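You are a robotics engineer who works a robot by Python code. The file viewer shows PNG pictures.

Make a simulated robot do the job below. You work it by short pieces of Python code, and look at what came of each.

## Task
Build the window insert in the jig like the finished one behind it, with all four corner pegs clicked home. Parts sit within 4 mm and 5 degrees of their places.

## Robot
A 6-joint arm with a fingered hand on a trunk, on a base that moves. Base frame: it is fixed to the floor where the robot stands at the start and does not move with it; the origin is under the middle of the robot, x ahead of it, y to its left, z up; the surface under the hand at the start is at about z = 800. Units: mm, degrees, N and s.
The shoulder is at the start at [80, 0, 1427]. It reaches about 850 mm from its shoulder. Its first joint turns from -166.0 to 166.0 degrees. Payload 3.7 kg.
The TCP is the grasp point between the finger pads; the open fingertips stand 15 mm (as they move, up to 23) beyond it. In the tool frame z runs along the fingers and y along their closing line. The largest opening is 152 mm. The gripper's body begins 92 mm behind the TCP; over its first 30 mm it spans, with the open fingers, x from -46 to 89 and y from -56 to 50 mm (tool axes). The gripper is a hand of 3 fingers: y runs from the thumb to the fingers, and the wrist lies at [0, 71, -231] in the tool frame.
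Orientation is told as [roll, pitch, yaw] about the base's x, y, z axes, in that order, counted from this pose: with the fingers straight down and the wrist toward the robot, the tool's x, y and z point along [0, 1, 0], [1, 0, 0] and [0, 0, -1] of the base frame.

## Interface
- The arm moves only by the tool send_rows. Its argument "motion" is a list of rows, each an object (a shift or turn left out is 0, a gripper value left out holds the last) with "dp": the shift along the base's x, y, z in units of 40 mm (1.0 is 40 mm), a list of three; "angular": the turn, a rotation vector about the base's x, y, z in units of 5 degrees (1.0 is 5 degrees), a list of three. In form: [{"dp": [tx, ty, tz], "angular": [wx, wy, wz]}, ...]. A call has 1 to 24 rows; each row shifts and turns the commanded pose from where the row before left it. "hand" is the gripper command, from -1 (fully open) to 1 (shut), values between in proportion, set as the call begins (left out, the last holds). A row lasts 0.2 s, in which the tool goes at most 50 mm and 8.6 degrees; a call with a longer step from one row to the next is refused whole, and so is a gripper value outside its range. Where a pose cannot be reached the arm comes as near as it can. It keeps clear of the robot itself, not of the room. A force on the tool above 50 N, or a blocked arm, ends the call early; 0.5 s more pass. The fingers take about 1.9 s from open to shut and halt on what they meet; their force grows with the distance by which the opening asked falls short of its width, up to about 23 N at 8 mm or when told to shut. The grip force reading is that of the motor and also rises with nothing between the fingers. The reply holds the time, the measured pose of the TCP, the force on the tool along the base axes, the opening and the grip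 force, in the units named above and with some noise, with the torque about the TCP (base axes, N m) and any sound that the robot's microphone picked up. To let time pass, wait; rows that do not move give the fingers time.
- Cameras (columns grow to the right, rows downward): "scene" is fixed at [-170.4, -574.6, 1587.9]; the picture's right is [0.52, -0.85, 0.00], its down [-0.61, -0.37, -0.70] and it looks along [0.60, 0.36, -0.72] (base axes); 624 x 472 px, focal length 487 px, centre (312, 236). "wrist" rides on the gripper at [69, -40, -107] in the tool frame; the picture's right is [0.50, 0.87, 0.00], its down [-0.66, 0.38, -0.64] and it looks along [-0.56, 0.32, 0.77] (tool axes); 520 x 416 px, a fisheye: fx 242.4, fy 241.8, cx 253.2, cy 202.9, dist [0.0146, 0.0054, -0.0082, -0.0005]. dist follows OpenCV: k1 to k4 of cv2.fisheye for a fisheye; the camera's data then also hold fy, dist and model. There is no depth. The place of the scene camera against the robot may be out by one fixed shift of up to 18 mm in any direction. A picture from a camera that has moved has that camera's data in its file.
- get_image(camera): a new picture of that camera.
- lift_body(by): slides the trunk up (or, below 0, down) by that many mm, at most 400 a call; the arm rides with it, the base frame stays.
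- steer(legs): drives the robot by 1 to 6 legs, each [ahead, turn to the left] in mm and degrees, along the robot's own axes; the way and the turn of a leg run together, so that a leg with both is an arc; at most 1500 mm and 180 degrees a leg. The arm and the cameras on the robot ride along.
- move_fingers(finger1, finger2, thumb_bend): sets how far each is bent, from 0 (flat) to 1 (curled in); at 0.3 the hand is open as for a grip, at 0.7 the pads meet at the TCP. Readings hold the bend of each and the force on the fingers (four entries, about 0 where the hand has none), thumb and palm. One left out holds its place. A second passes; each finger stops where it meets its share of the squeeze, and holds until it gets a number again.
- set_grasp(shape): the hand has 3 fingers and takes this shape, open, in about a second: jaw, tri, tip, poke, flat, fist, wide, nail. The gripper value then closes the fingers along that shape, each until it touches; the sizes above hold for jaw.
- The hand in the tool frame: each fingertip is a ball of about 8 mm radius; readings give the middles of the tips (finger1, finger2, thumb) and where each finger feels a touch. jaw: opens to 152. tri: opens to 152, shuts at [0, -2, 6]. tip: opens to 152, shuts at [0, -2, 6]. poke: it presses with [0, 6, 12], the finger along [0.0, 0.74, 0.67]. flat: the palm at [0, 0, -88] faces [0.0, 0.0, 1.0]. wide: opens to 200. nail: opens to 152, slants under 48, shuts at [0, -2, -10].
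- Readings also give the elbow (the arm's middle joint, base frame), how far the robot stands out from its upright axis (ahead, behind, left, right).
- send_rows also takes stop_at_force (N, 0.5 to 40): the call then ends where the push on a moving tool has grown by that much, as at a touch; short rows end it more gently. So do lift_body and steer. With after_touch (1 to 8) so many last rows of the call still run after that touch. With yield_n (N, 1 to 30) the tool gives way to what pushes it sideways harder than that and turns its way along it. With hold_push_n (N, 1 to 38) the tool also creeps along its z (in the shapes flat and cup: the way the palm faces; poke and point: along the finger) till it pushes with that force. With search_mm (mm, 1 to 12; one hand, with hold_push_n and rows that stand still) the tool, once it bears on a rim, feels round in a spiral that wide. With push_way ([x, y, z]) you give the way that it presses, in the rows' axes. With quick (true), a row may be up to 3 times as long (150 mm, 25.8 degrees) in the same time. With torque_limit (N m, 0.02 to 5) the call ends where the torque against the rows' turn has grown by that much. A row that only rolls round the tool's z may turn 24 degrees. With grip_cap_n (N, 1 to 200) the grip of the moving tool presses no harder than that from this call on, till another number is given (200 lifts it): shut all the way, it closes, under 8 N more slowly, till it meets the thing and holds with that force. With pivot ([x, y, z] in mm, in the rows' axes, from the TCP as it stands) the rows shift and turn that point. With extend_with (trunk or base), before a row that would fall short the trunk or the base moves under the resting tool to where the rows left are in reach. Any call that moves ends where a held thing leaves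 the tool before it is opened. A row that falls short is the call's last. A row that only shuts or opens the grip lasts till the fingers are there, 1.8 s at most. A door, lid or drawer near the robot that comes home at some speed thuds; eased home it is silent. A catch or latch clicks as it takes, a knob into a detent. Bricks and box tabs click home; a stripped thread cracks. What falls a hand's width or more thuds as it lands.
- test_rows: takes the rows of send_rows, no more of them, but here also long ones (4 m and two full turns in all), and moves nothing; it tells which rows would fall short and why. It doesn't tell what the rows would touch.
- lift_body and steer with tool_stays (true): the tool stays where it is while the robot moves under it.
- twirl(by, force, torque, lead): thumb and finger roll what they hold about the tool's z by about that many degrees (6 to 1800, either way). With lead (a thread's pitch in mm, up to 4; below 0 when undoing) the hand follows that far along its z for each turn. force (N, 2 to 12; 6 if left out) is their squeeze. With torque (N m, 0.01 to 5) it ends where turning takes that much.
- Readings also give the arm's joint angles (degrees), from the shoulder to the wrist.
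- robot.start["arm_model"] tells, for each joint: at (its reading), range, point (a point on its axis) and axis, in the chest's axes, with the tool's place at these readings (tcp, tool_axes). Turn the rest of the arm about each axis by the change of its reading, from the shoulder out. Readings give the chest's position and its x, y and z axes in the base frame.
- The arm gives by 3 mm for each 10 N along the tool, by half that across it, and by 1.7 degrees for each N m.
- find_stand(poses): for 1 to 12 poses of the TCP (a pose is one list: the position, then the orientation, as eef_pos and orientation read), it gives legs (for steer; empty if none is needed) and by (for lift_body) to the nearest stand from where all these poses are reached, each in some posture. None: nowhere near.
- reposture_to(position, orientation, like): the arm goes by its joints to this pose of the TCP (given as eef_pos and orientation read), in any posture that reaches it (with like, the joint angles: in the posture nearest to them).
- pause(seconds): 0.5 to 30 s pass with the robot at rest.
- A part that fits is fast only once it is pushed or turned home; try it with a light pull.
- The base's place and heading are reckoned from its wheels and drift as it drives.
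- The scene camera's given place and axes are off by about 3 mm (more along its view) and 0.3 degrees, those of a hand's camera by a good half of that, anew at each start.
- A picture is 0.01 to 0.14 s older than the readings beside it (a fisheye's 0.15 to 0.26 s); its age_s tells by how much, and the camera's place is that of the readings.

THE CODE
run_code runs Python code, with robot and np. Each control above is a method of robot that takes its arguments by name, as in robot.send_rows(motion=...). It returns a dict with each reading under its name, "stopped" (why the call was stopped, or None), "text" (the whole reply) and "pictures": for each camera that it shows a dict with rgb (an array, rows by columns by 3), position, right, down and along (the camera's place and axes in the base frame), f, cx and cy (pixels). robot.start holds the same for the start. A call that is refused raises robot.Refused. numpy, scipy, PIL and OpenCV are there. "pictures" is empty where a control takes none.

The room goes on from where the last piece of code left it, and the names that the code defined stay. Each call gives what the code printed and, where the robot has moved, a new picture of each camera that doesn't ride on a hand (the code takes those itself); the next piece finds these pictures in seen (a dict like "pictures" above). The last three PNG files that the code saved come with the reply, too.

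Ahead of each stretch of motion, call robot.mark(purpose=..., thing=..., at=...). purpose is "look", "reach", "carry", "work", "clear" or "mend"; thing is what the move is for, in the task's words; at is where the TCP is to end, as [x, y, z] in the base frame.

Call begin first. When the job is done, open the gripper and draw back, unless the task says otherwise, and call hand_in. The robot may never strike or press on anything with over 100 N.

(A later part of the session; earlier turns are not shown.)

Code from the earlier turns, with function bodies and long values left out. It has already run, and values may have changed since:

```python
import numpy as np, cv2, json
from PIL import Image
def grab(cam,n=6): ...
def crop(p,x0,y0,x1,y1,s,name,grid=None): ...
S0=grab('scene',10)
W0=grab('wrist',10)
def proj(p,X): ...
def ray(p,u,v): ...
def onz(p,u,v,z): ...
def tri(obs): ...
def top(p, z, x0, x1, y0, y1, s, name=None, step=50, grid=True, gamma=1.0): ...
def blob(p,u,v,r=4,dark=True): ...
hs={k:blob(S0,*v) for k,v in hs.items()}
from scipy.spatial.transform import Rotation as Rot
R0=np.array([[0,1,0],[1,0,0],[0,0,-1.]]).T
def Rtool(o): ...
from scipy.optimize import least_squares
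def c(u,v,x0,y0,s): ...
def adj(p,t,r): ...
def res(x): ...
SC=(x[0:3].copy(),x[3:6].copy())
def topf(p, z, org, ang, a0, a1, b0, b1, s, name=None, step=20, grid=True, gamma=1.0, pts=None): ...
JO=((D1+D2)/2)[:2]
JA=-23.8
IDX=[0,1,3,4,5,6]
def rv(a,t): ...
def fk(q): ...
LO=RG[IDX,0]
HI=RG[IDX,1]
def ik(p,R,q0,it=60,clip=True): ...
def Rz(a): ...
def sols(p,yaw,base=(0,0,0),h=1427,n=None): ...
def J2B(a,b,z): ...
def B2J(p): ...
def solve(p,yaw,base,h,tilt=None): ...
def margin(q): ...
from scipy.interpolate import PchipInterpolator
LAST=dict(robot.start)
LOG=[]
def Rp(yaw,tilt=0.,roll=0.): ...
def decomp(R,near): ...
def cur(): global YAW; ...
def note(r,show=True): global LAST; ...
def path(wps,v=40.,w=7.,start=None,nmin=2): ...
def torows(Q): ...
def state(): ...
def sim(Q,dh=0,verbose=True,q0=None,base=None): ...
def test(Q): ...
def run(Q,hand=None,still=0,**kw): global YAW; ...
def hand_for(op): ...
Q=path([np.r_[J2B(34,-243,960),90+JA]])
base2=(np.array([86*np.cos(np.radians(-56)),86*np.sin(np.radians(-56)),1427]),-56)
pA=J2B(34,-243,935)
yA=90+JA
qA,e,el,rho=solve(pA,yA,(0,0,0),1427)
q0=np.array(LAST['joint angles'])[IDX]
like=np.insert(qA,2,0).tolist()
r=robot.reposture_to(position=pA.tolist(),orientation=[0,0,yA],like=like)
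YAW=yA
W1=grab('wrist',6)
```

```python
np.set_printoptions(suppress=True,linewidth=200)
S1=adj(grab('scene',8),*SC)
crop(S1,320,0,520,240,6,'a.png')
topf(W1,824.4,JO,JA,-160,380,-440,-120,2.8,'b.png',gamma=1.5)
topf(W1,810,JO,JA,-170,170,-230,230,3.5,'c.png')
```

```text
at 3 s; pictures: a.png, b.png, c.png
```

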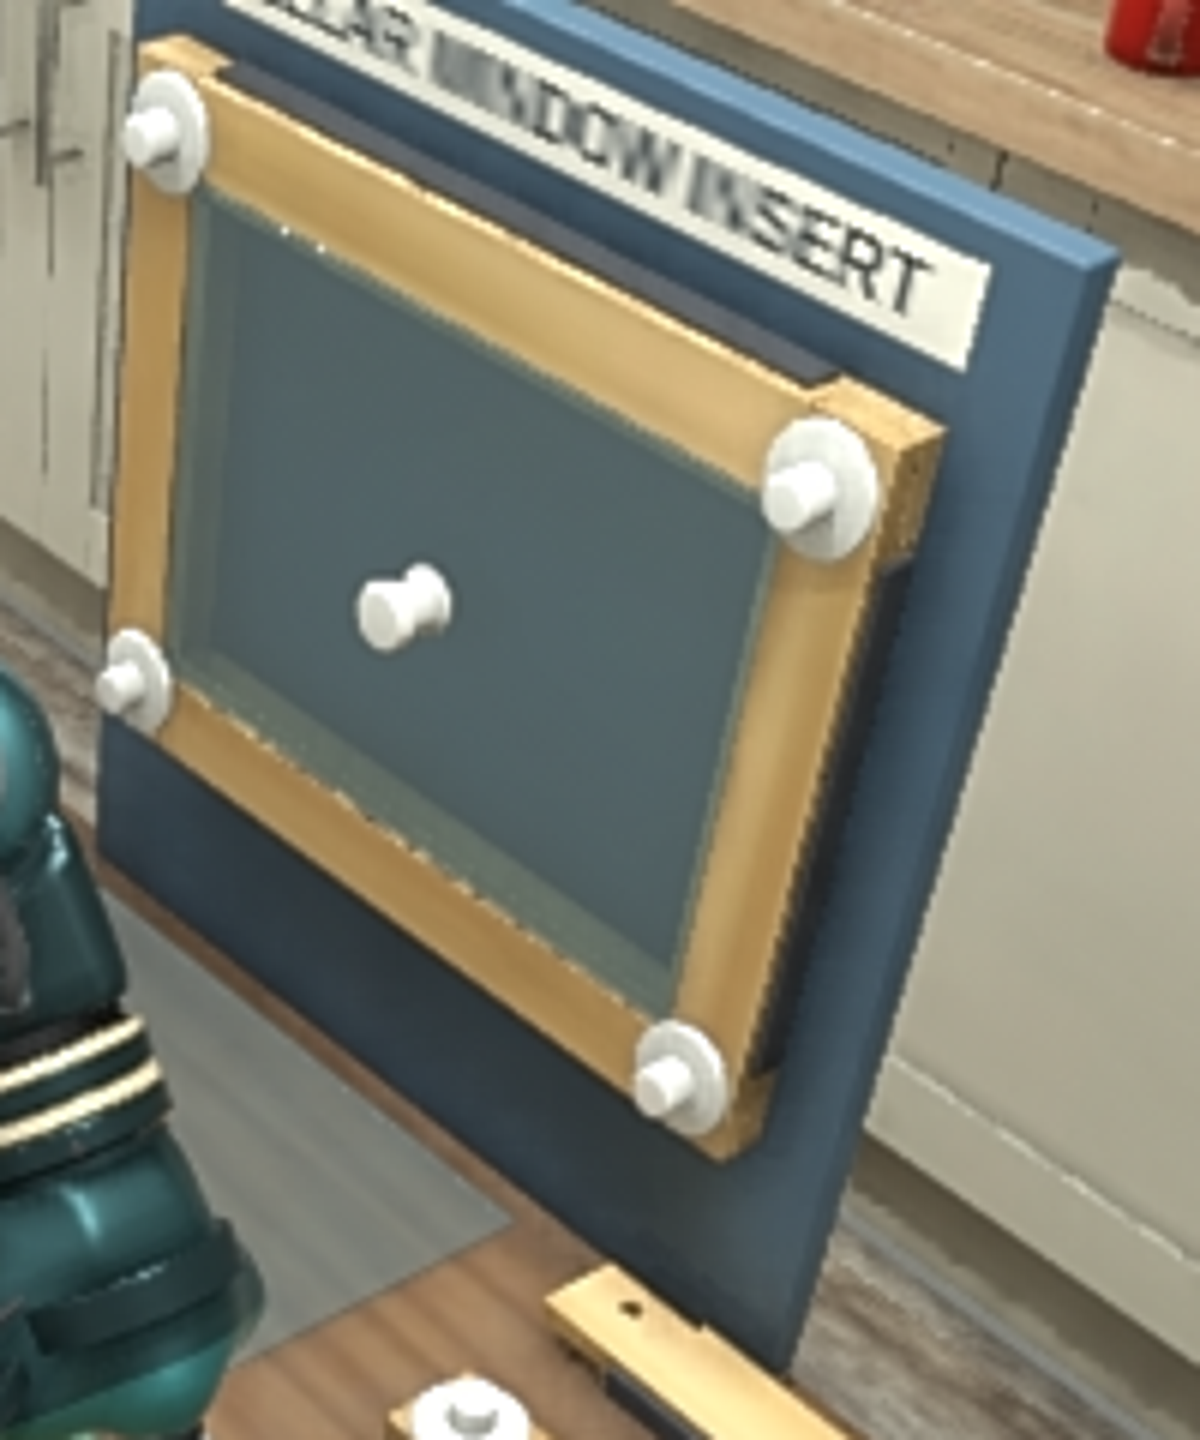

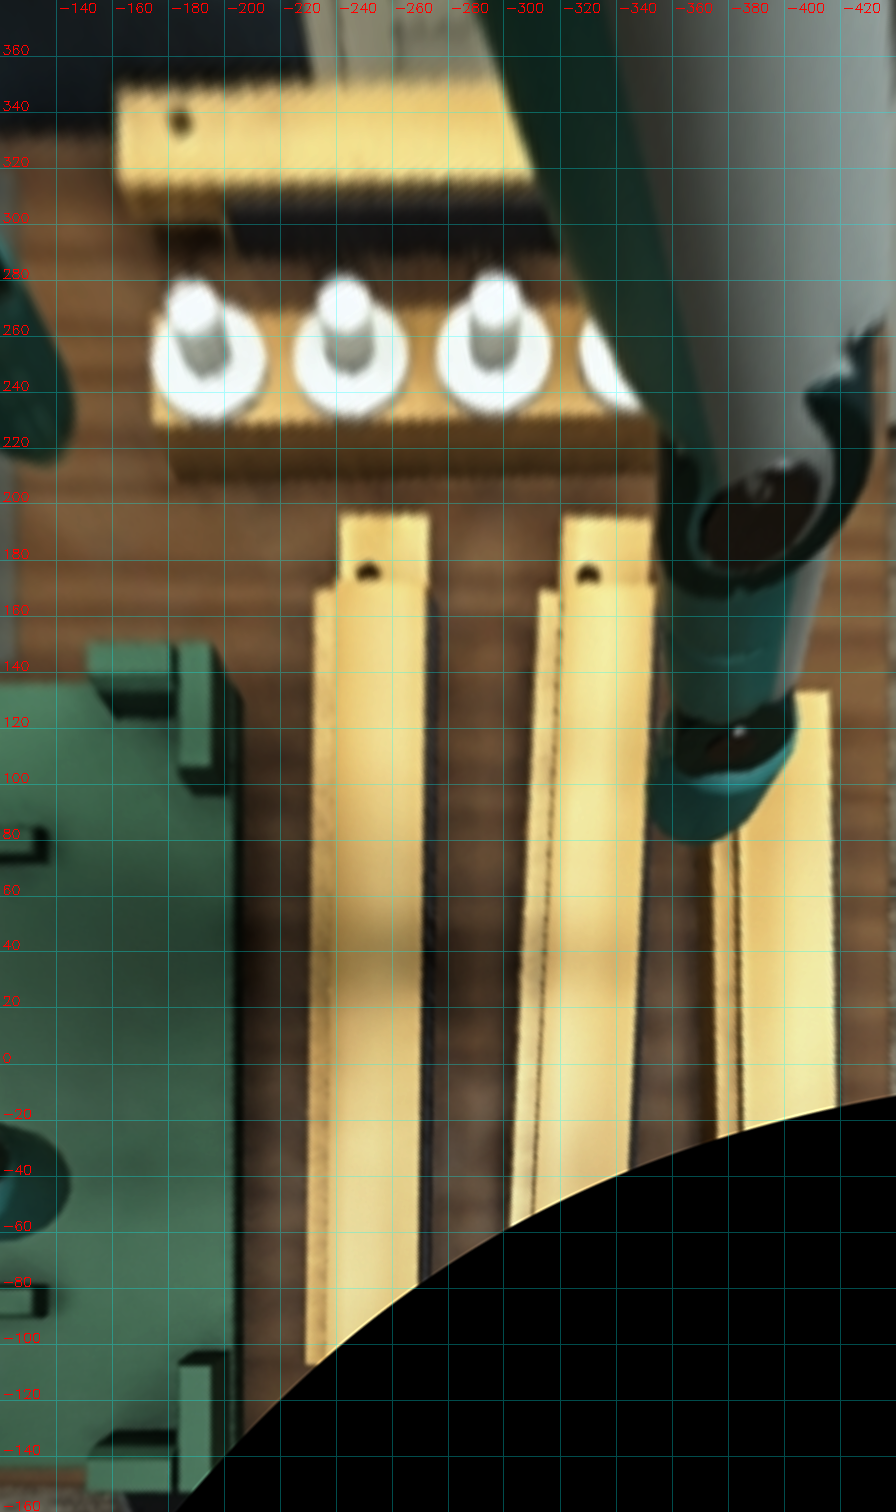

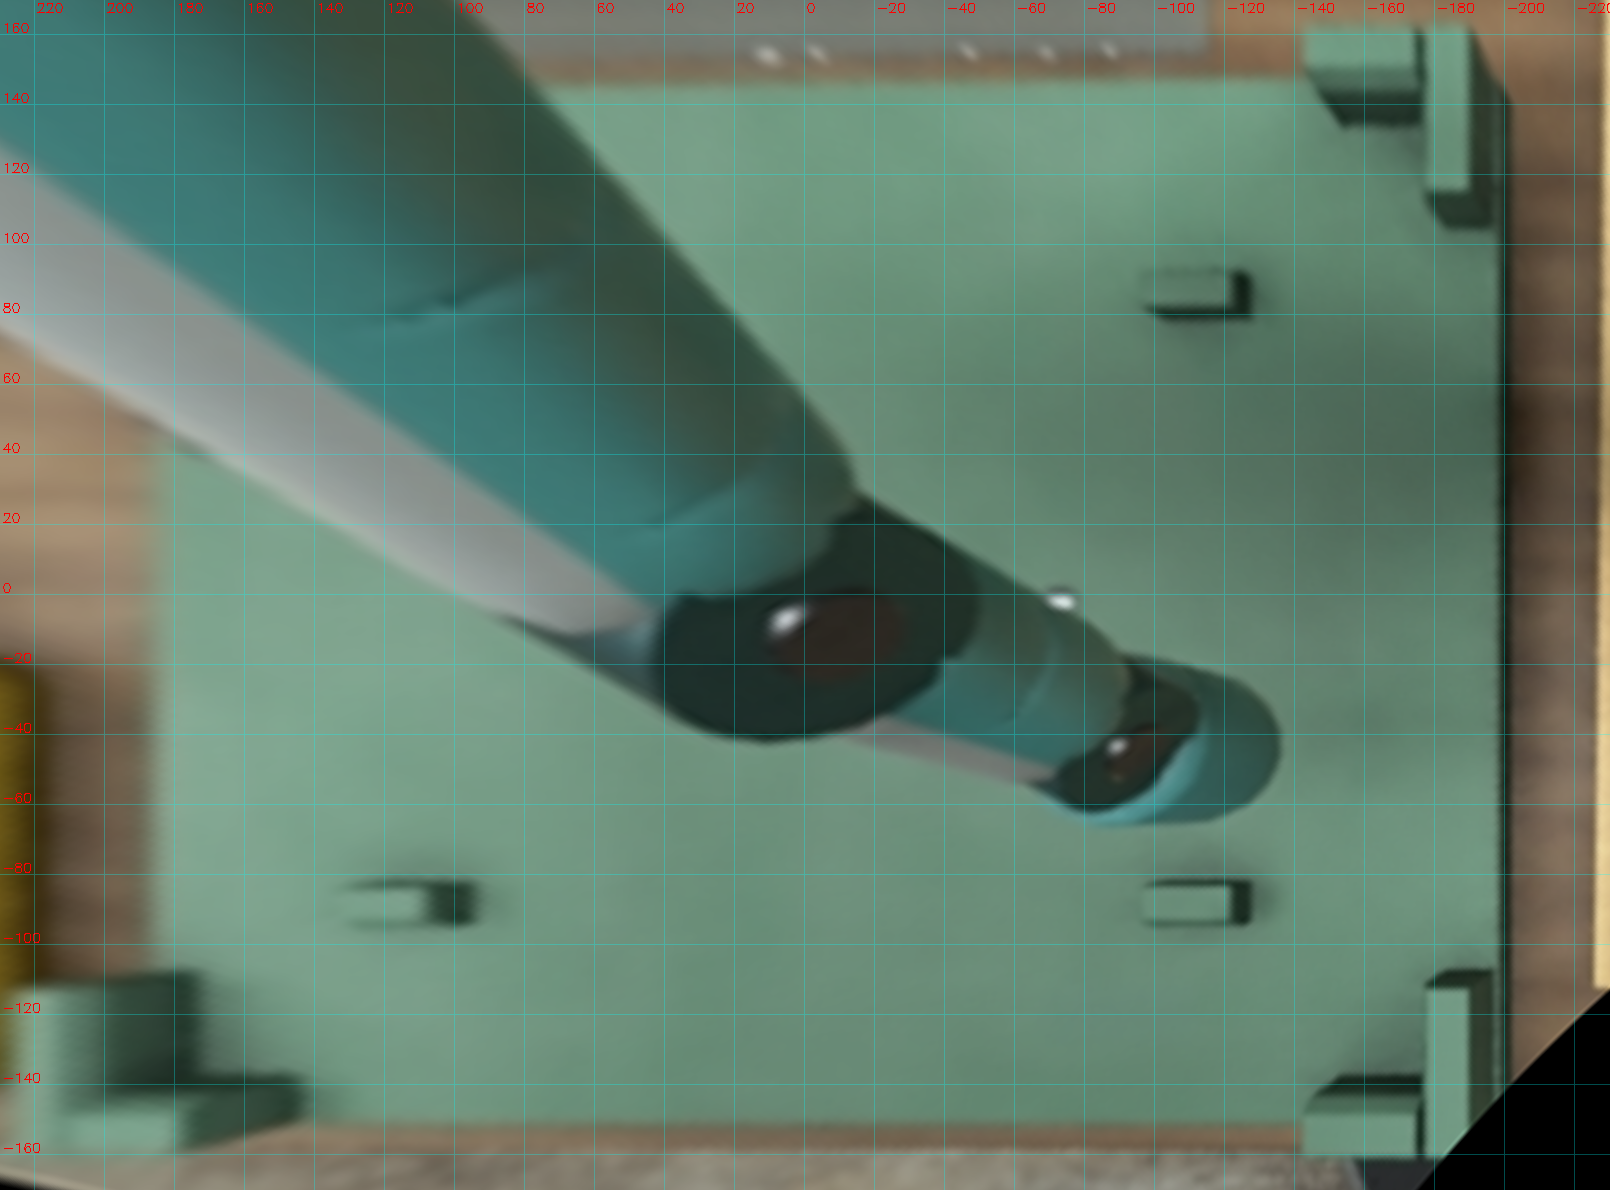

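```python
from scipy.spatial import ConvexHull
from scipy.ndimage import map_coordinates, gaussian_filter
def box(u0,u1,v0,v1,w0,w1): return np.array([[u,v,w] for u in(u0,u1) for v in(v0,v1) for w in(w0,w1)],float)
def cyl(r,w0,w1,n=16): a=np.arange(n)*2*np.pi/n; return np.array([[r*np.cos(t),r*np.sin(t),w] for t in a for w in(w0,w1)])
def bar_parts(P,long):
    H=P['HL'] if long else P['HS']; k='L' if long else 'S'; T=P['T']; vo,vi=-P['vo'],P['vi']; sh=H-P['sh'+k]; en=H+P['en']
    lw=(0,P['Tl']) if long else (T-P['Tl'],T)
    parts=[('wood',box(-sh,sh,vo,vi,0,T)),('wood',box(-en,-sh,vo,vi,*lw)),('wood',box(sh,en,vo,vi,*lw)),
      ('wood',box(-H+P['le'+k],H-P['le'+k],vi,vi+P['lw'],0,T-P['dp'])),('seal',box(-H+P['se'+k],H-P['se'+k],vo-P['sw'],vo,P['s0'],P['s1']))]
    return parts,np.array([[-H,0,lw[1]],[H,0,lw[1]]])
def jig_parts(P):
    tp=P['tp']; out=[('jig',box(-P['pa'],P['pa'],-P['pb'],P['pb'],0,tp))]
    h=tp+P['bh']; hc=h-P['ch']; A,B,t,cw=P['A'],P['B'],P['bt'],P['cw']
    for sa in(1,-1):
        for sb in(1,-1):
            pr=[(0,tp),(t,tp),(t,h),(cw,h),(0,hc)]
            out.append(('jig',np.array([[sa*a,sb*(B+x),z] for a in(P['a0'],A+t) for x,z in pr])))
            out.append(('jig',np.array([[sa*(A+x),sb*b,z] for b in(P['b0'],B) for x,z in pr])))
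            out.append(('jig',box(sa*P['ia0'],sa*P['ia1'],sb*P['ib0'],sb*P['ib1'],tp,tp+P['ih'])))
    return out,np.zeros((0,3))
def obj_local(P,n):
    if n[0]=='L': return bar_parts(P,True)
    if n[0]=='S': return bar_parts(P,False)
    if n=='jig': return jig_parts(P)
    if n=='pane': return [('pane',box(-P['qa'],P['qa'],-P['qb'],P['qb'],0,P['qt']))],np.zeros((0,3))
    if n=='hold': return [('wood',box(-P['ha'],P['ha'],-P['hb'],P['hb'],0,P['hh']))],np.zeros((0,3))
def obj_world(P,n):
    b=n.split('@')[0]; parts,holes=obj_local(P,b)
    R=Rz(P[n+'.yaw'])
    if n+'.rx' in P: R=R@Rot.from_euler('xy',[P[n+'.rx'],P[n+'.ry']],degrees=True).as_matrix()
    t=np.array([P[n+'.x'],P[n+'.y'],P['zt']+P.get(n+'.z',0)])
    if '@' in n and n.split('@')[1].startswith('j'):   # pose given in the jig's frame
        Rj=Rz(P['jig.yaw']); t=Rj@t+[P['jig.x'],P['jig.y'],P['tp']]; R=Rj@R
    return [(m,V@R.T+t) for m,V in parts],holes@R.T+t
def camof(P,vn):
    V=VIEWS[vn]; p=V['pic']; q=dict(p)
    g=lambda s,ks:np.array([P.get(s+k,0.) for k in ks])
    if V['cam']=='scene':
        return adj(p,g('sc.',('x','y','z')),g('sc.',('rx','ry','rz')))
    C=np.array([p['right'],p['down'],p['along']]).T; Rt=C@CT.T
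    M=Rot.from_rotvec(Rt@g('he.',('rx','ry','rz'))+g(vn+'.',('rx','ry','rz')),degrees=True).as_matrix()
    pos=p['position']+Rt@g('he.',('x','y','z'))+g(vn+'.',('x','y','z')); C=M@C
    if V.get('stand'):
        s='st%d.'%V['stand']; D=Rz(P[s+'yaw']); pos=D@(pos-PIV)+PIV+[P[s+'x'],P[s+'y'],0]; C=D@C
    q['position']=pos; q['right'],q['down'],q['along']=C.T
    return q
PIV=np.array([326.,-321,0])
CT=np.array([[.5,.866,0],[-.6634,.383,-.6428],[-.5567,.3214,.766]]).T
def hullinfo(V):
    h=ConvexHull(V); eq=h.equations; E=set()
    for i,s in enumerate(h.simplices):
        for k,nb in enumerate(h.neighbors[i]):
            if eq[i,:3]@eq[nb,:3]<.9999: E.add(tuple(sorted(np.delete(s,k))))
    return np.unique(eq.round(5),axis=0),sorted(E)
def cast(o,D,eqs):
    best=np.full(len(D),1e9); idn=np.full(len(D),-1); N=np.zeros((len(D),3))
    for i,eq in enumerate(eqs):
        den=D@eq[:,:3].T; num=-(eq[:,:3]@o+eq[:,3]); t=num/np.where(np.abs(den)<1e-9,1e-9,den)
        ti=np.where(den<0,t,-1e9); k=ti.argmax(1); t0=ti.max(1); t1=np.where(den>=0,t,1e9).min(1)
        m=(t0<t1)&(t0>0)&(t0<best); best[m]=t0[m]; idn[m]=i; N[m]=eq[k[m],:3]
    return best,idn,N
def rays(p,UV):
    a=(UV[:,0]-p['cx'])/p['f']; b=(UV[:,1]-p['cy'])/p.get('fy',p['f'])
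    if p.get('model')=='fisheye':
        td=np.hypot(a,b)+1e-12; th=td; k=p['dist']
        for i in range(12): th=td/(1+k[0]*th**2+k[1]*th**4+k[2]*th**6+k[3]*th**8)
        d=np.stack([a/td*np.sin(th),b/td*np.sin(th),np.cos(th)],1)
    else: d=np.stack([a,b,np.ones_like(a)],1); d/=np.linalg.norm(d,axis=1)[:,None]
    return d@np.array([p['right'],p['down'],p['along']])
def allverts(P,objs):
    Vs=[];Hs=[]
    for n in objs:
        pr,h=obj_world(P,n); Vs+=pr; Hs.append(h)
    return Vs,np.concatenate(Hs)
def measure(P,vn,rng=2.5,sep=2.0,thr=10):
    V=VIEWS[vn]; p=camof(P,vn); Vs,Hs=allverts(P,V['objs']); off=np.cumsum([0]+[len(v) for m,v in Vs]); VV=np.concatenate([v for m,v in Vs])
    info=[hullinfo(v) for m,v in Vs]; eqs=[i[0] for i in info]; mats=np.array([m for m,v in Vs]+['none'])
    I=[];Jx=[];Tt=[]
    for k,(eq,E) in enumerate(info):
        for i,j in E:
            a,b=VV[off[k]+i],VV[off[k]+j]; ts=np.linspace(0,1,60); uv=proj(p,a+ts[:,None]*(b-a)); L=np.r_[0,np.cumsum(np.linalg.norm(np.diff(uv,axis=0),axis=1))]
            if L[-1]<5 or L[-1]>3000: continue
            n=max(1,int((L[-1]-4)/3)); ss=2+(np.arange(n)+.5)/n*(L[-1]-4)
            for t in np.interp(ss,L,ts): I.append(off[k]+i);Jx.append(off[k]+j);Tt.append(t)
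    I,Jx,Tt=np.array(I),np.array(Jx),np.array(Tt); X=VV[I]+Tt[:,None]*(VV[Jx]-VV[I]); uv=proj(p,X)
    tg=proj(p,X+1e-3*(VV[Jx]-VV[I]))-uv; tg/=np.linalg.norm(tg,axis=1)[:,None]; nr=np.stack([-tg[:,1],tg[:,0]],1)
    Hh,Ww=p['rgb'].shape[:2]; ok=(uv[:,0]>4)&(uv[:,0]<Ww-5)&(uv[:,1]>4)&(uv[:,1]<Hh-5)&((X-p['position'])@p['along']>0)
    if V.get('mask') is not None: ok&=~V['mask'][np.clip(uv[:,1].round().astype(int),0,Hh-1),np.clip(uv[:,0].round().astype(int),0,Ww-1)]
    I,Jx,Tt,X,uv,tg,nr=[z[ok] for z in(I,Jx,Tt,X,uv,tg,nr)]
    dist=np.linalg.norm(X-p['position'],axis=1); t0,_,_=cast(p['position'],(X-p['position'])/dist[:,None],eqs); ok=t0>dist-.3
    cs=[cast(p['position'],rays(p,uv+s*nr),eqs) for s in(-sep,-.1,.1,sep)]
    same=lambda A,B:(mats[A[1]]==mats[B[1]])&(((A[2]*B[2]).sum(1)>.99)|(A[1]<0))
    ok&=~same(cs[1],cs[2])&same(cs[0],cs[1])&same(cs[2],cs[3])
    if V.get('only'): ok&=V['only'](X)
    I,Jx,Tt,X,uv,tg,nr=[z[ok] for z in(I,Jx,Tt,X,uv,tg,nr)]
    s=np.arange(-rng-.5,rng+.51,.125); im=(p['rgb']/255.)**V.get('g',1.0)*255
    pts=uv[:,None,None,:]+s[None,:,None,None]*nr[:,None,None,:]+np.array([-1,0,1.])[None,None,:,None]*tg[:,None,None,:]
    pr=np.stack([map_coordinates(im[...,ch],[pts[...,1],pts[...,0]],order=3,mode='nearest').mean(-1) for ch in range(3)],-1)
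    g=np.linalg.norm(pr[:,8:]-pr[:,:-8],axis=-1); sc=s[4:-4]; k=g.argmax(1); gm=g.max(1); ok=(gm>thr)&(k>0)&(k<len(sc)-1)
    M=dict(I=I[ok],J=Jx[ok],T=Tt[ok],uv=(uv+sc[k][:,None]*nr)[ok],n=nr[ok],w=np.clip(gm[ok]/40,.3,1),hi=[],huv=[])
    for i,h in enumerate(Hs):
        u,v=proj(p,h)
        if not(6<u<Ww-7 and 6<v<Hh-7) or (V.get('mask') is not None and V['mask'][int(v),int(u)]): continue
        ring=h+4.8*np.array([[np.cos(a),np.sin(a),0] for a in np.arange(8)*np.pi/4]); d=np.linalg.norm(ring-p['position'],axis=1)
        if (cast(p['position'],(ring-p['position'])/d[:,None],eqs)[0]<d-.5).any(): continue
        r=int(np.ceil(np.linalg.norm(proj(p,ring)-[u,v],axis=1).max()))+1
        if not(r+3<u<Ww-r-4 and r+3<v<Hh-r-4): continue
        try: b=np.array(blob(p,u,v,r))
        except Exception: continue
        if np.isfinite(b).all() and np.linalg.norm(b-[u,v])<rng+1 and V.get('holes',True): M['hi'].append(i);M['huv'].append(b)
    return M
def vres(P,vn,M,cache=None):
    V=VIEWS[vn]; p=camof(P,vn); Vs,Hs=allverts(P,V['objs']); VV=np.concatenate([v for m,v in Vs])
    X=VV[M['I']]+M['T'][:,None]*(VV[M['J']]-VV[M['I']]); r=((proj(p,X)-M['uv'])*M['n']).sum(1)*M['w']/1.0
    if M['hi']: r=np.r_[r,np.repeat((proj(p,Hs[M['hi']])-np.array(M['huv'])).ravel()/1.0,12)]
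    for f,uv,wt in V.get('pts',[]): r=np.r_[r,np.repeat(proj(p,f(P))-uv,wt)]
    return r
def fit(P,free,views,rngs=(3,2,1.5),show=True):
    ks=list(free); x0=np.array([P.get(k,0.) for k in ks]); mu=np.array([PRI.get(k,P.get(k,0.)) for k in ks]); sg=np.array([free[k] for k in ks])
    for rng in rngs:
        Ms={v:measure(P,v,rng) for v in views}
        def f(x):
            Q=dict(P); Q.update(zip(ks,x)); r=np.concatenate([vres(Q,v,Ms[v]) for v in views])
            return np.r_[np.sign(r)*.4*np.sqrt(np.log1p((r/.4)**2)),(x-mu)/sg]
        o=least_squares(f,x0,x_scale=sg,max_nfev=12); x0=o.x; P.update(zip(ks,x0))
    sd=np.sqrt(np.diag(np.linalg.inv(o.jac.T@o.jac)))
    if show:
        print({v:(len(Ms[v]['I']),len(Ms[v]['hi']),round(float(np.median(np.abs(vres(P,v,Ms[v])))),2)) for v in views})
        print(', '.join('%s=%.2f(%.2f)'%(k,P[k],s) for k,s in zip(ks,sd)))
    return Ms
def overlay(P,vn,name,s=3,bx=None,M=None):
    p=camof(P,vn); Hh,Ww=p['rgb'].shape[:2]; bx=bx or (0,0,Ww,Hh)
    im=np.array(Image.fromarray(p['rgb']).crop(bx).resize(((bx[2]-bx[0])*s,(bx[3]-bx[1])*s),Image.BICUBIC))
    Vs,Hs=allverts(P,VIEWS[vn]['objs']); eqs=[hullinfo(v)[0] for m,v in Vs]; pts=[]
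    for m,v in Vs:
        for i,j in hullinfo(v)[1]: pts.append(v[i]+np.linspace(0,1,int(np.linalg.norm(v[j]-v[i])/1.5)+2)[:,None]*(v[j]-v[i]))
    X=np.concatenate(pts+[h+4*np.array([[np.cos(a),np.sin(a),0] for a in np.arange(12)*np.pi/6]) for h in Hs]); d=np.linalg.norm(X-p['position'],axis=1); vis=cast(p['position'],(X-p['position'])/d[:,None],eqs)[0]>d-.3
    for u,v in proj(p,X[vis]): cv2.circle(im,(int((u+.5-bx[0])*s),int((v+.5-bx[1])*s)),1,(255,0,0),-1)
    if M:
        for u,v in M['uv']: cv2.circle(im,(int((u+.5-bx[0])*s),int((v+.5-bx[1])*s)),1,(0,60,255),-1)
    Image.fromarray(im).save(name)
def polymask(polys,s=3):
    m=np.zeros((416,520),np.uint8)
    for q in polys: cv2.fillPoly(m,[np.round(np.array(q)/s).astype(np.int32)],1)
    yy,xx=np.mgrid[:416,:520]; m|=(np.hypot(xx-253.2,yy-202.9)>264).astype(np.uint8)
    return cv2.dilate(m,np.ones((7,7),np.uint8))>0
MOPEN=polymask([[(345,308),(400,345),(345,520),(340,625),(490,1030),(620,990),(720,985),(720,790),(760,770),(800,790),(810,990),(1040,1030),(1090,920),(1190,610),(1170,440),(1122,360),(1170,308),(1260,360),(1338,540),(1335,660),(1260,1040),(1330,1248),(200,1248),(270,1000),(185,640),(195,530),(260,370)]])
P=dict(HL=155,HS=110.5,T=20,Tl=10,vo=23,vi=11,shL=11.5,shS=11.5,en=23,leL=11.5,leS=19.5,lw=8,dp=4,seL=13,seS=13,sw=5,s0=2,s1=18,
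 tp=6,pa=150,pb=195,bh=22,ch=6,cw=2.5,A=136,B=180,bt=13,a0=106,b0=150,ia0=81.5,ia1=91,ib0=100,ib1=124,ih=9,qa=96.5,qb=140,qt=3,ha=20,hb=100,hh=18,zt=800.5)
PRI={k:v for k,v in P.items()}
Sx=adj(S0,SC[0]+[-1,0,-4],SC[1])
def setbar(n,h1,h2): d=h2-h1; P[n+'.x'],P[n+'.y']=(h1+h2)[:2]/2; P[n+'.yaw']=np.degrees(np.arctan2(d[1],d[0]))
hh={k:onz(Sx,*hs[k],810.5 if k[0]=='L' else 820.5) for k in hs}
setbar('L1',hh['L1n'],hh['L1f']);setbar('L2',hh['L2n'],hh['L2f']);setbar('S1',hh['S1n'],hh['S1f']);setbar('S2',hh['S2l'],hh['S2r'])
for n,(a,b) in dict(jig=(0,0),pane=(257,32),hold=(255,-271)).items(): P[n+'.x'],P[n+'.y'],_=J2B(a,b,0); P[n+'.yaw']=JA
for k,v in zip(('x','y','z','rx','ry','rz'),np.r_[SC[0]+[-1,0,-4],SC[1]]): P['sc.'+k]=v; PRI['sc.'+k]=0; P['he.'+k]=0; PRI['he.'+k]=0
ALL=['L1','L2','S1','S2','jig','pane']
VIEWS={'S0':dict(pic=S0,cam='scene',objs=ALL),'W0':dict(pic=W0,cam='wrist',objs=ALL,mask=MOPEN),'W1':dict(pic=W1,cam='wrist',objs=ALL,mask=MOPEN)}
def fr(n,s,ks=('x','y','yaw')): return {n+'.'+k:(s if k in 'xyz' else s/3) for k in ks}
def frv(v):
    d={v+'.'+k:.4 for k in 'xyz'}; d.update({v+'.r'+k:.1 for k in 'xyz'})
    for k in d: PRI[k]=0
    return d
CAL={'sc.x':10,'sc.y':10,'sc.z':10,'sc.rx':.25,'sc.ry':.25,'sc.rz':.25,'he.x':1.3,'he.y':1.3,'he.z':1.3,'he.rx':.15,'he.ry':.15,'he.rz':.15,'zt':5}
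free=dict(CAL)
for n in ALL: free.update(fr(n,5))
free.update(frv('W0'));free.update(frv('W1'))
import time; t=time.time()
Ms=fit(P,free,['S0','W0','W1'],rngs=(4,3))
free.update({k:2 for k in 'HL HS T Tl vo vi shL shS en leL leS lw dp seL seS sw s0 s1 tp pa pb bh ch cw A B bt a0 b0 ia0 ia1 ib0 ib1 ih qa qb qt'.split()})
Ms=fit(P,free,['S0','W0','W1'],rngs=(2.5,2,1.5)); print(time.time()-t)
overlay(P,'S0','a.png',4,(140,130,540,440));overlay(P,'W1','b.png',4,(60,0,520,330));overlay(P,'W0','c.png',4,(20,0,470,240))
```

```text
{'S0': (660, 7, 0.34), 'W0': (592, 5, 0.16), 'W1': (697, 0, 0.2)}
sc.x=4.98(1.92), sc.y=-6.02(1.88), sc.z=-16.25(2.41), sc.rx=-0.41(0.08), sc.ry=0.11(0.13), sc.rz=-0.00(0.13), he.x=0.49(0.74), he.y=-0.03(0.77), he.z=-0.20(1.25), he.rx=0.05(0.08), he.ry=-0.05(0.09), he.rz=-0.01(0.12), zt=801.63(1.33), L1.x=323.88(0.84), L1.y=-325.05(0.73), L1.yaw=-24.40(0.14), L2.x=290.91(0.83), L2.y=-395.91(0.77), L2.yaw=-26.54(0.16), S1.x=233.53(0.95), S1.y=-449.25(0.83), S1.yaw=-22.93(0.16), S2.x=592.38(0.89), S2.y=-492.61(0.99), S2.yaw=-113.83(0.21), jig.x=390.35(1.03), jig.y=-86.48(0.74), jig.yaw=-23.91(0.16), pane.x=646.87(1.12), pane.y=-161.75(1.01), pane.yaw=-23.96(0.28), W0.x=-0.04(0.39), W0.y=-0.00(0.39), W0.z=-0.50(0.37), W0.rx=0.09(0.08), W0.ry=0.04(0.08), W0.rz=0.03(0.08), W1.x=-0.03(0.39), W1.y=0.06(0.39), W1.z=0.51(0.37), W1.rx=-0.03(0.08), W1.ry=-0.11(0.08), W1.rz=-0.02(0.08)
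{'S0': (697, 8, 0.05), 'W0': (486, 5, 0.07), 'W1': (668, 0, 0.09)}
sc.x=-1.00(2.23), sc.y=-6.54(2.12), sc.z=-14.54(2.69), sc.rx=-0.35(0.10), sc.ry=-0.03(0.11), sc.rz=-0.17(0.13), he.x=1.05(0.86), he.y=-1.00(0.78), he.z=-0.24(1.25), he.rx=-0.13(0.08), he.ry=-0.06(0.09), he.rz=0.02(0.12), zt=800.49(1.57), L1.x=323.16(0.87), L1.y=-324.78(0.78), L1.yaw=-24.52(0.14), L2.x=289.82(0.89), L2.y=-396.04(0.78), L2.yaw=-26.60(0.15), S1.x=232.43(1.02), S1.y=-449.51(0.86), S1.yaw=-23.01(0.16), S2.x=593.04(0.98), S2.y=-493.56(1.03), S2.yaw=-113.84(0.18), jig.x=389.74(1.03), jig.y=-86.73(1.21), jig.yaw=-23.80(0.14), pane.x=650.02(2.27), pane.y=-158.50(1.35), pane.yaw=-23.92(0.25), W0.x=0.03(0.39), W0.y=0.12(0.39), W0.z=-0.38(0.37), W0.rx=0.06(0.08), W0.ry=0.06(0.08), W0.rz=0.06(0.08), W1.x=-0.03(0.39), W1.y=-0.12(0.39), W1.z=0.40(0.37), W1.rx=0.08(0.08), W1.ry=-0.13(0.08), W1.rz=-0.06(0.08), HL=156.38(0.53), HS=111.61(0.40), T=19.36(0.54), Tl=9.46(0.50), vo=22.94(0.29), vi=11.23(0.32), shL=11.50(2.00), shS=11.50(2.00), en=23.23(0.43), leL=11.49(1.16), leS=19.50(2.00), lw=7.98(0.30), dp=3.62(0.35), seL=13.00(2.00), seS=13.00(2.00), sw=3.75(0.26), s0=3.90(0.63), s1=15.47(0.72), tp=9.66(0.41), pa=149.86(0.50), pb=194.99(0.66), bh=19.23(0.50), ch=5.74(0.80), cw=2.03(0.50), A=135.92(0.54), B=180.68(0.75), bt=13.27(0.45), a0=105.62(0.63), b0=150.04(0.97), ia0=80.67(0.72), ia1=91.00(2.00), ib0=100.29(1.61), ib1=123.64(0.84), ih=8.41(1.05), qa=96.75(1.87), qb=143.89(0.80), qt=2.00(1.36)
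19.725130558013916
at 3 s; pictures: a.png, b.png, c.png
```

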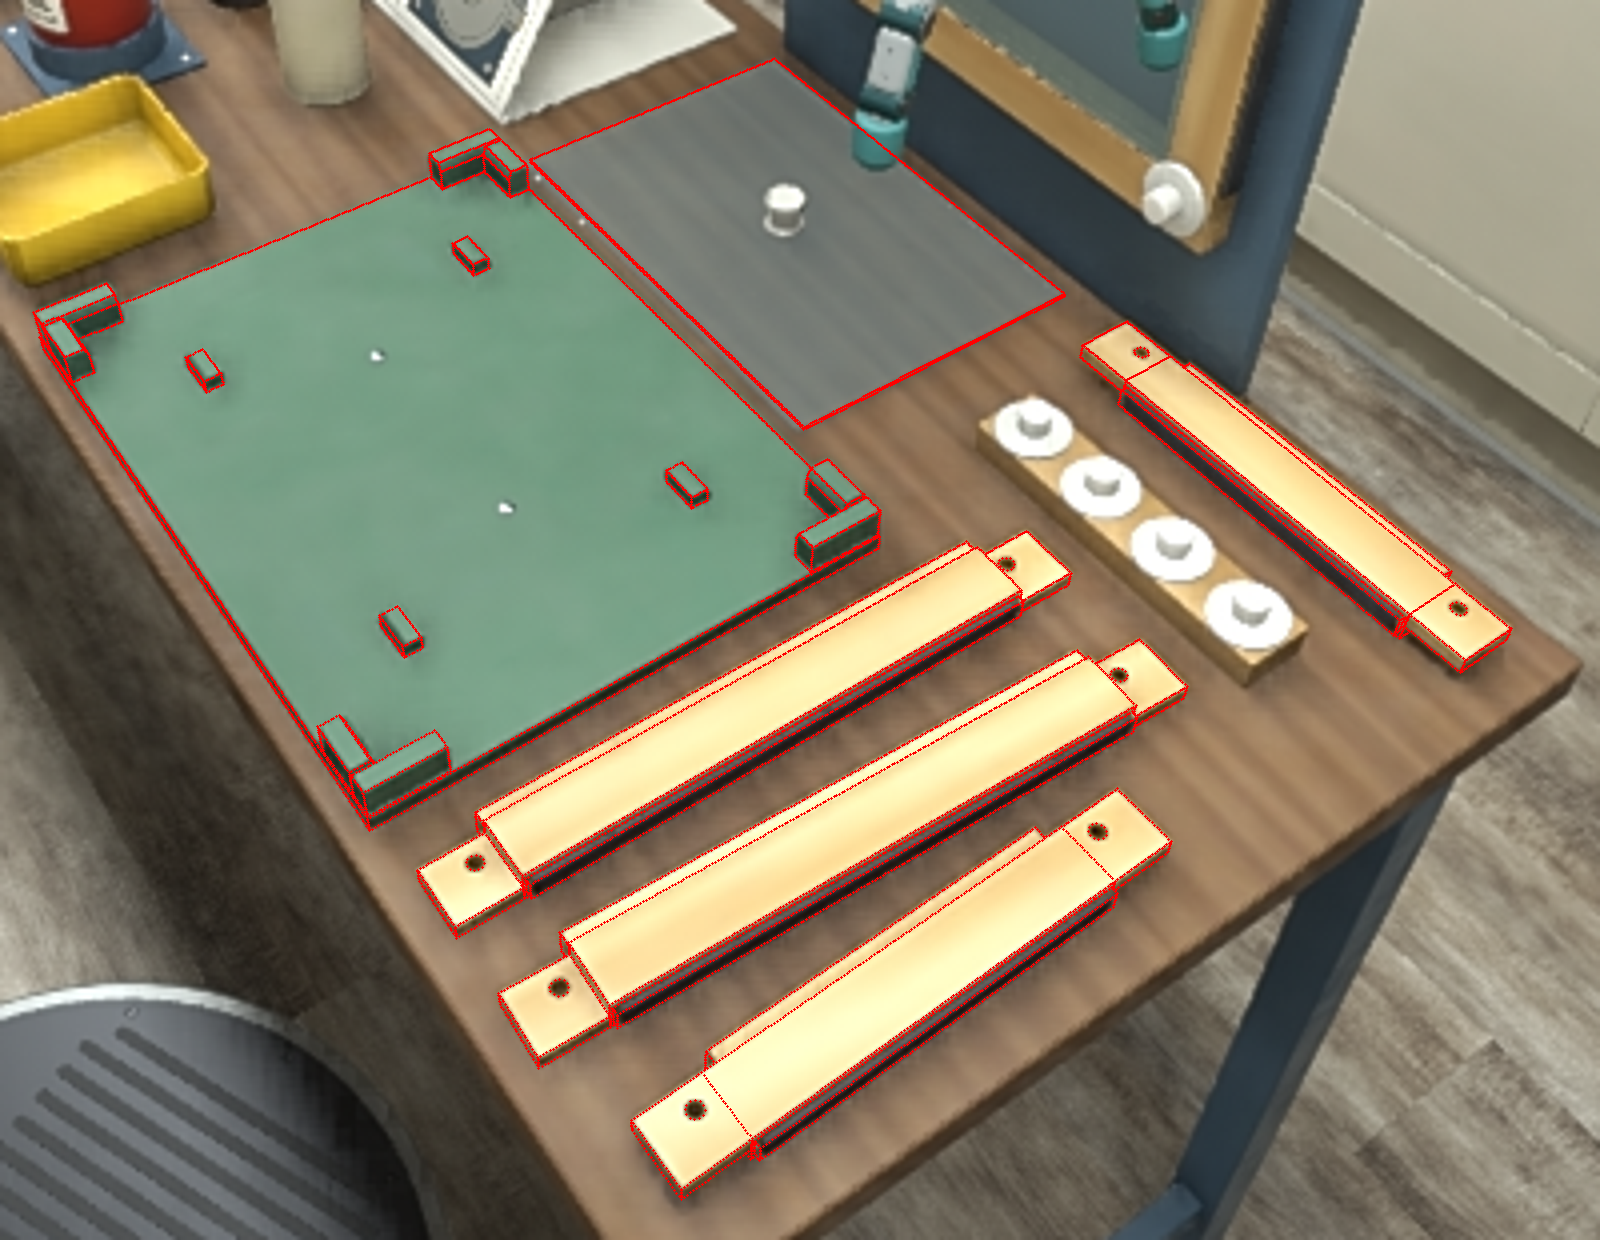

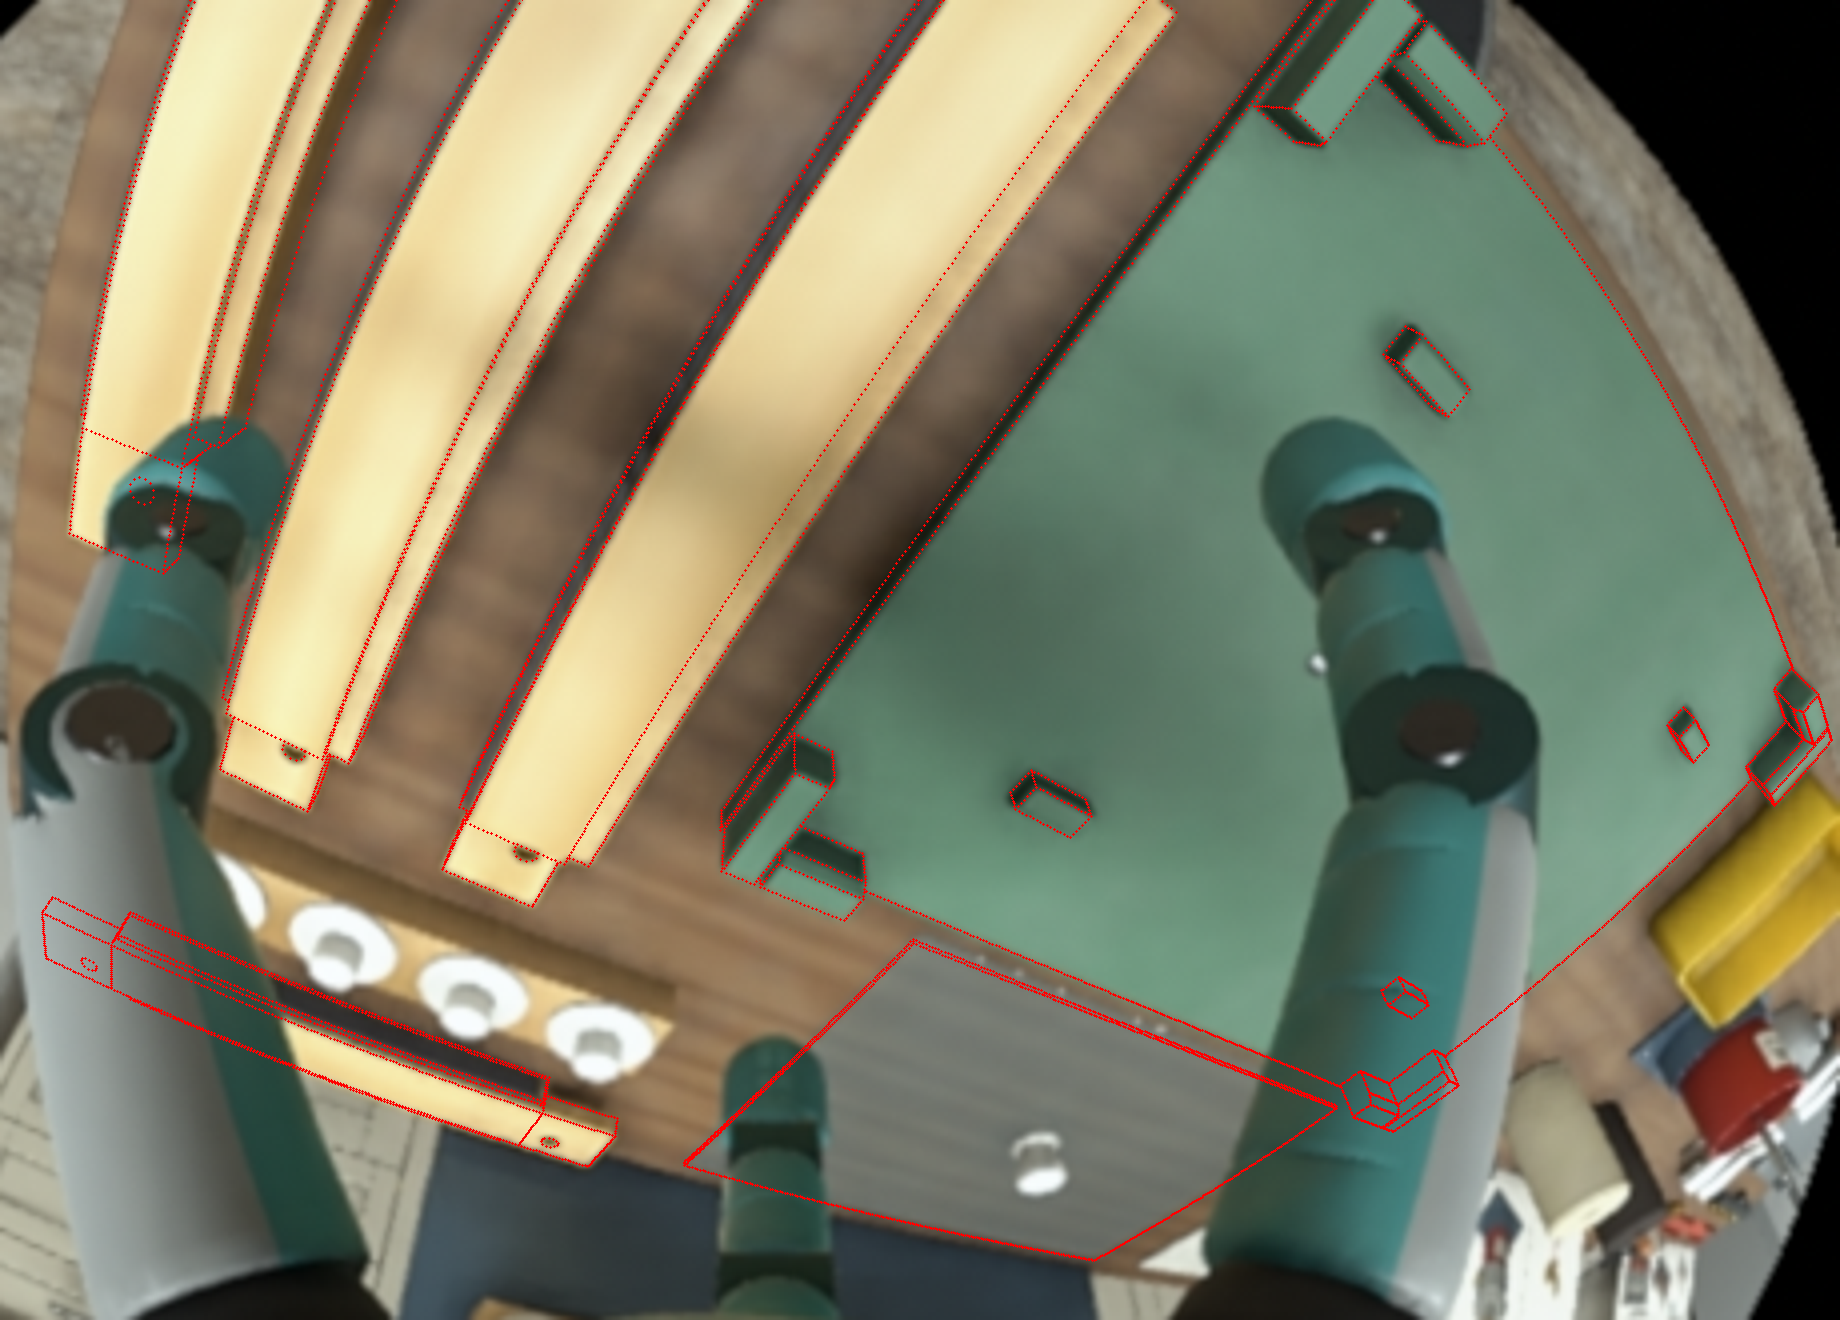

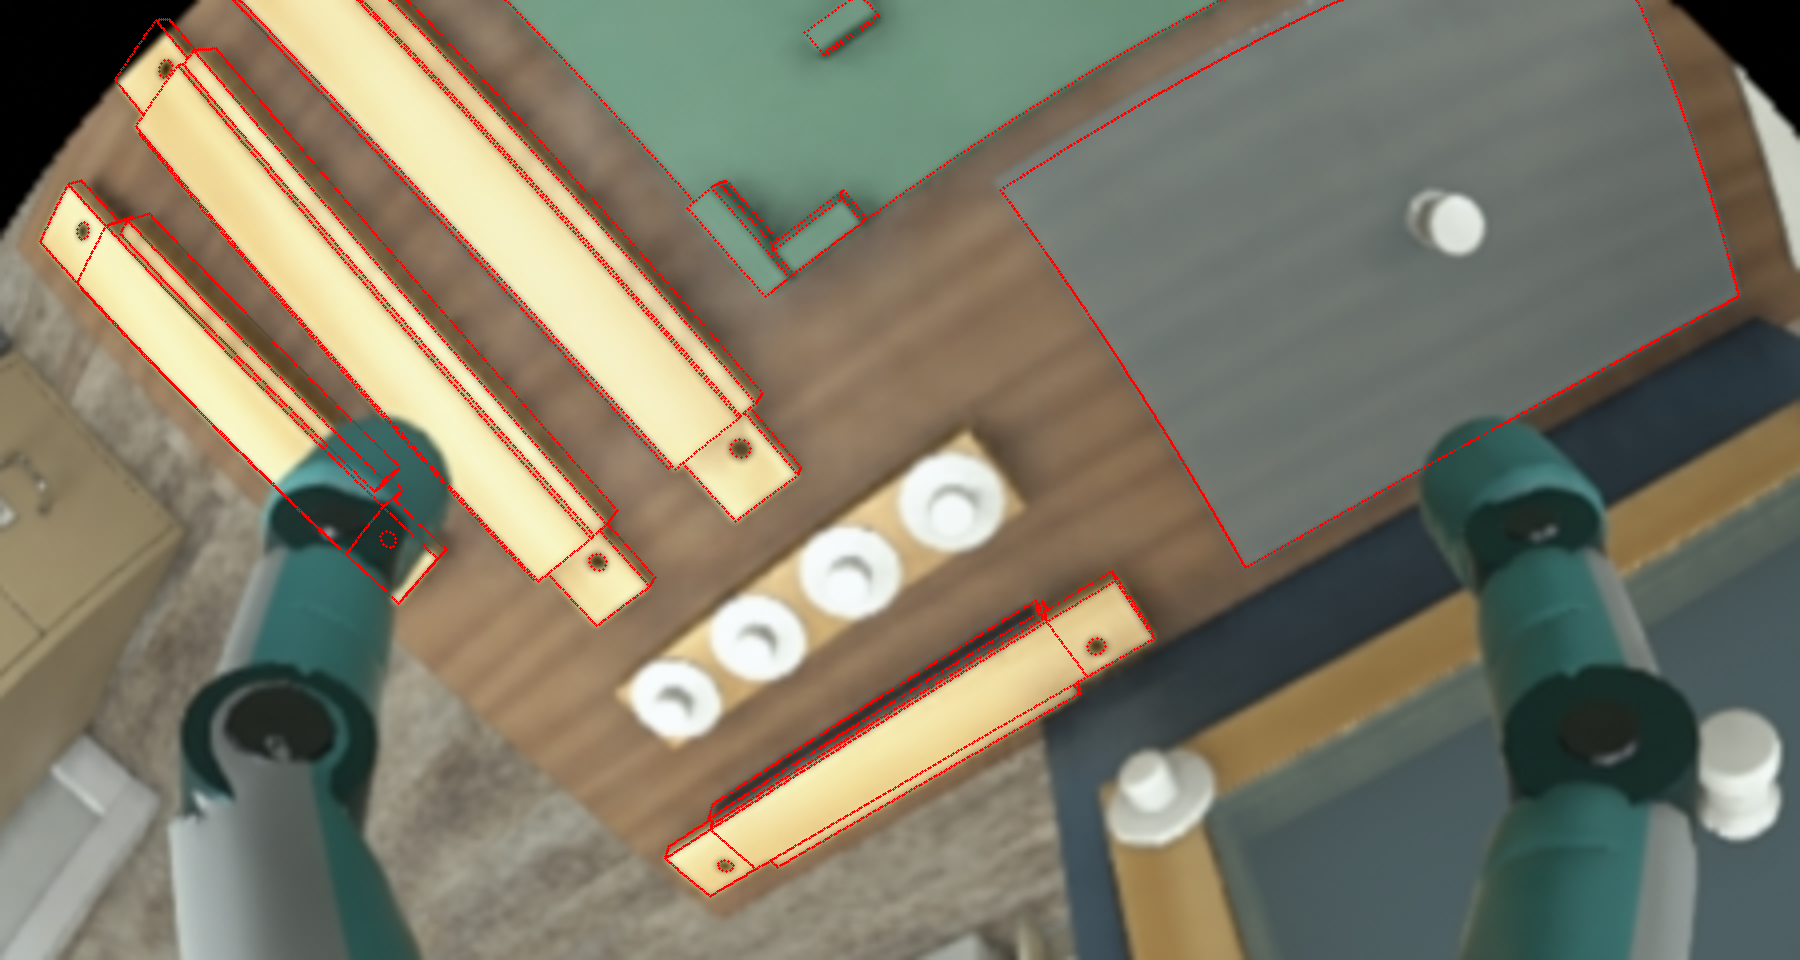

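```python
robot.mark(purpose="reach",thing="first long bar of the window insert",at=pA.round().tolist())
r=note(robot.steer(legs=[[0,-56],[86,0]],tool_stays=True))
print(r['robot x, y, heading'],r['chest position'],r['chest axes'],r['stands out'],r['elbow'])
W2=grab('wrist',6)
Image.fromarray(W2['rgb']).resize((1560,1248),Image.BICUBIC).save('a.png')
```

```text
t 13.5 pose [ 331.2 -313.5  934.6   67.     0.2   -0.2] J [  36.3 -234.3] F [-0.7, 0.6, 0.2] T [0.0, 0.03, 0.01] open 151.8 gf 0.1 ff [0.1, 0.1, 0.0, 0.0, 0.0, 0.1] q [-32.8, 0.1, 0.0, 114.9, -43.1, -108.9, -106.5] h 1427.1 | stop None []
[45.7, -68.1, -55.5] [48.3, -70.9, 1427.1] [[0.5654, -0.8248, -0.0005], [0.8248, 0.5654, 0.0], [0.0003, -0.0004, 1.0]] [420.0, 268.0, 304.0, 304.0] [128.1, -148.5, 1087.9]
at 14 s; pictures: scene, a.png
```

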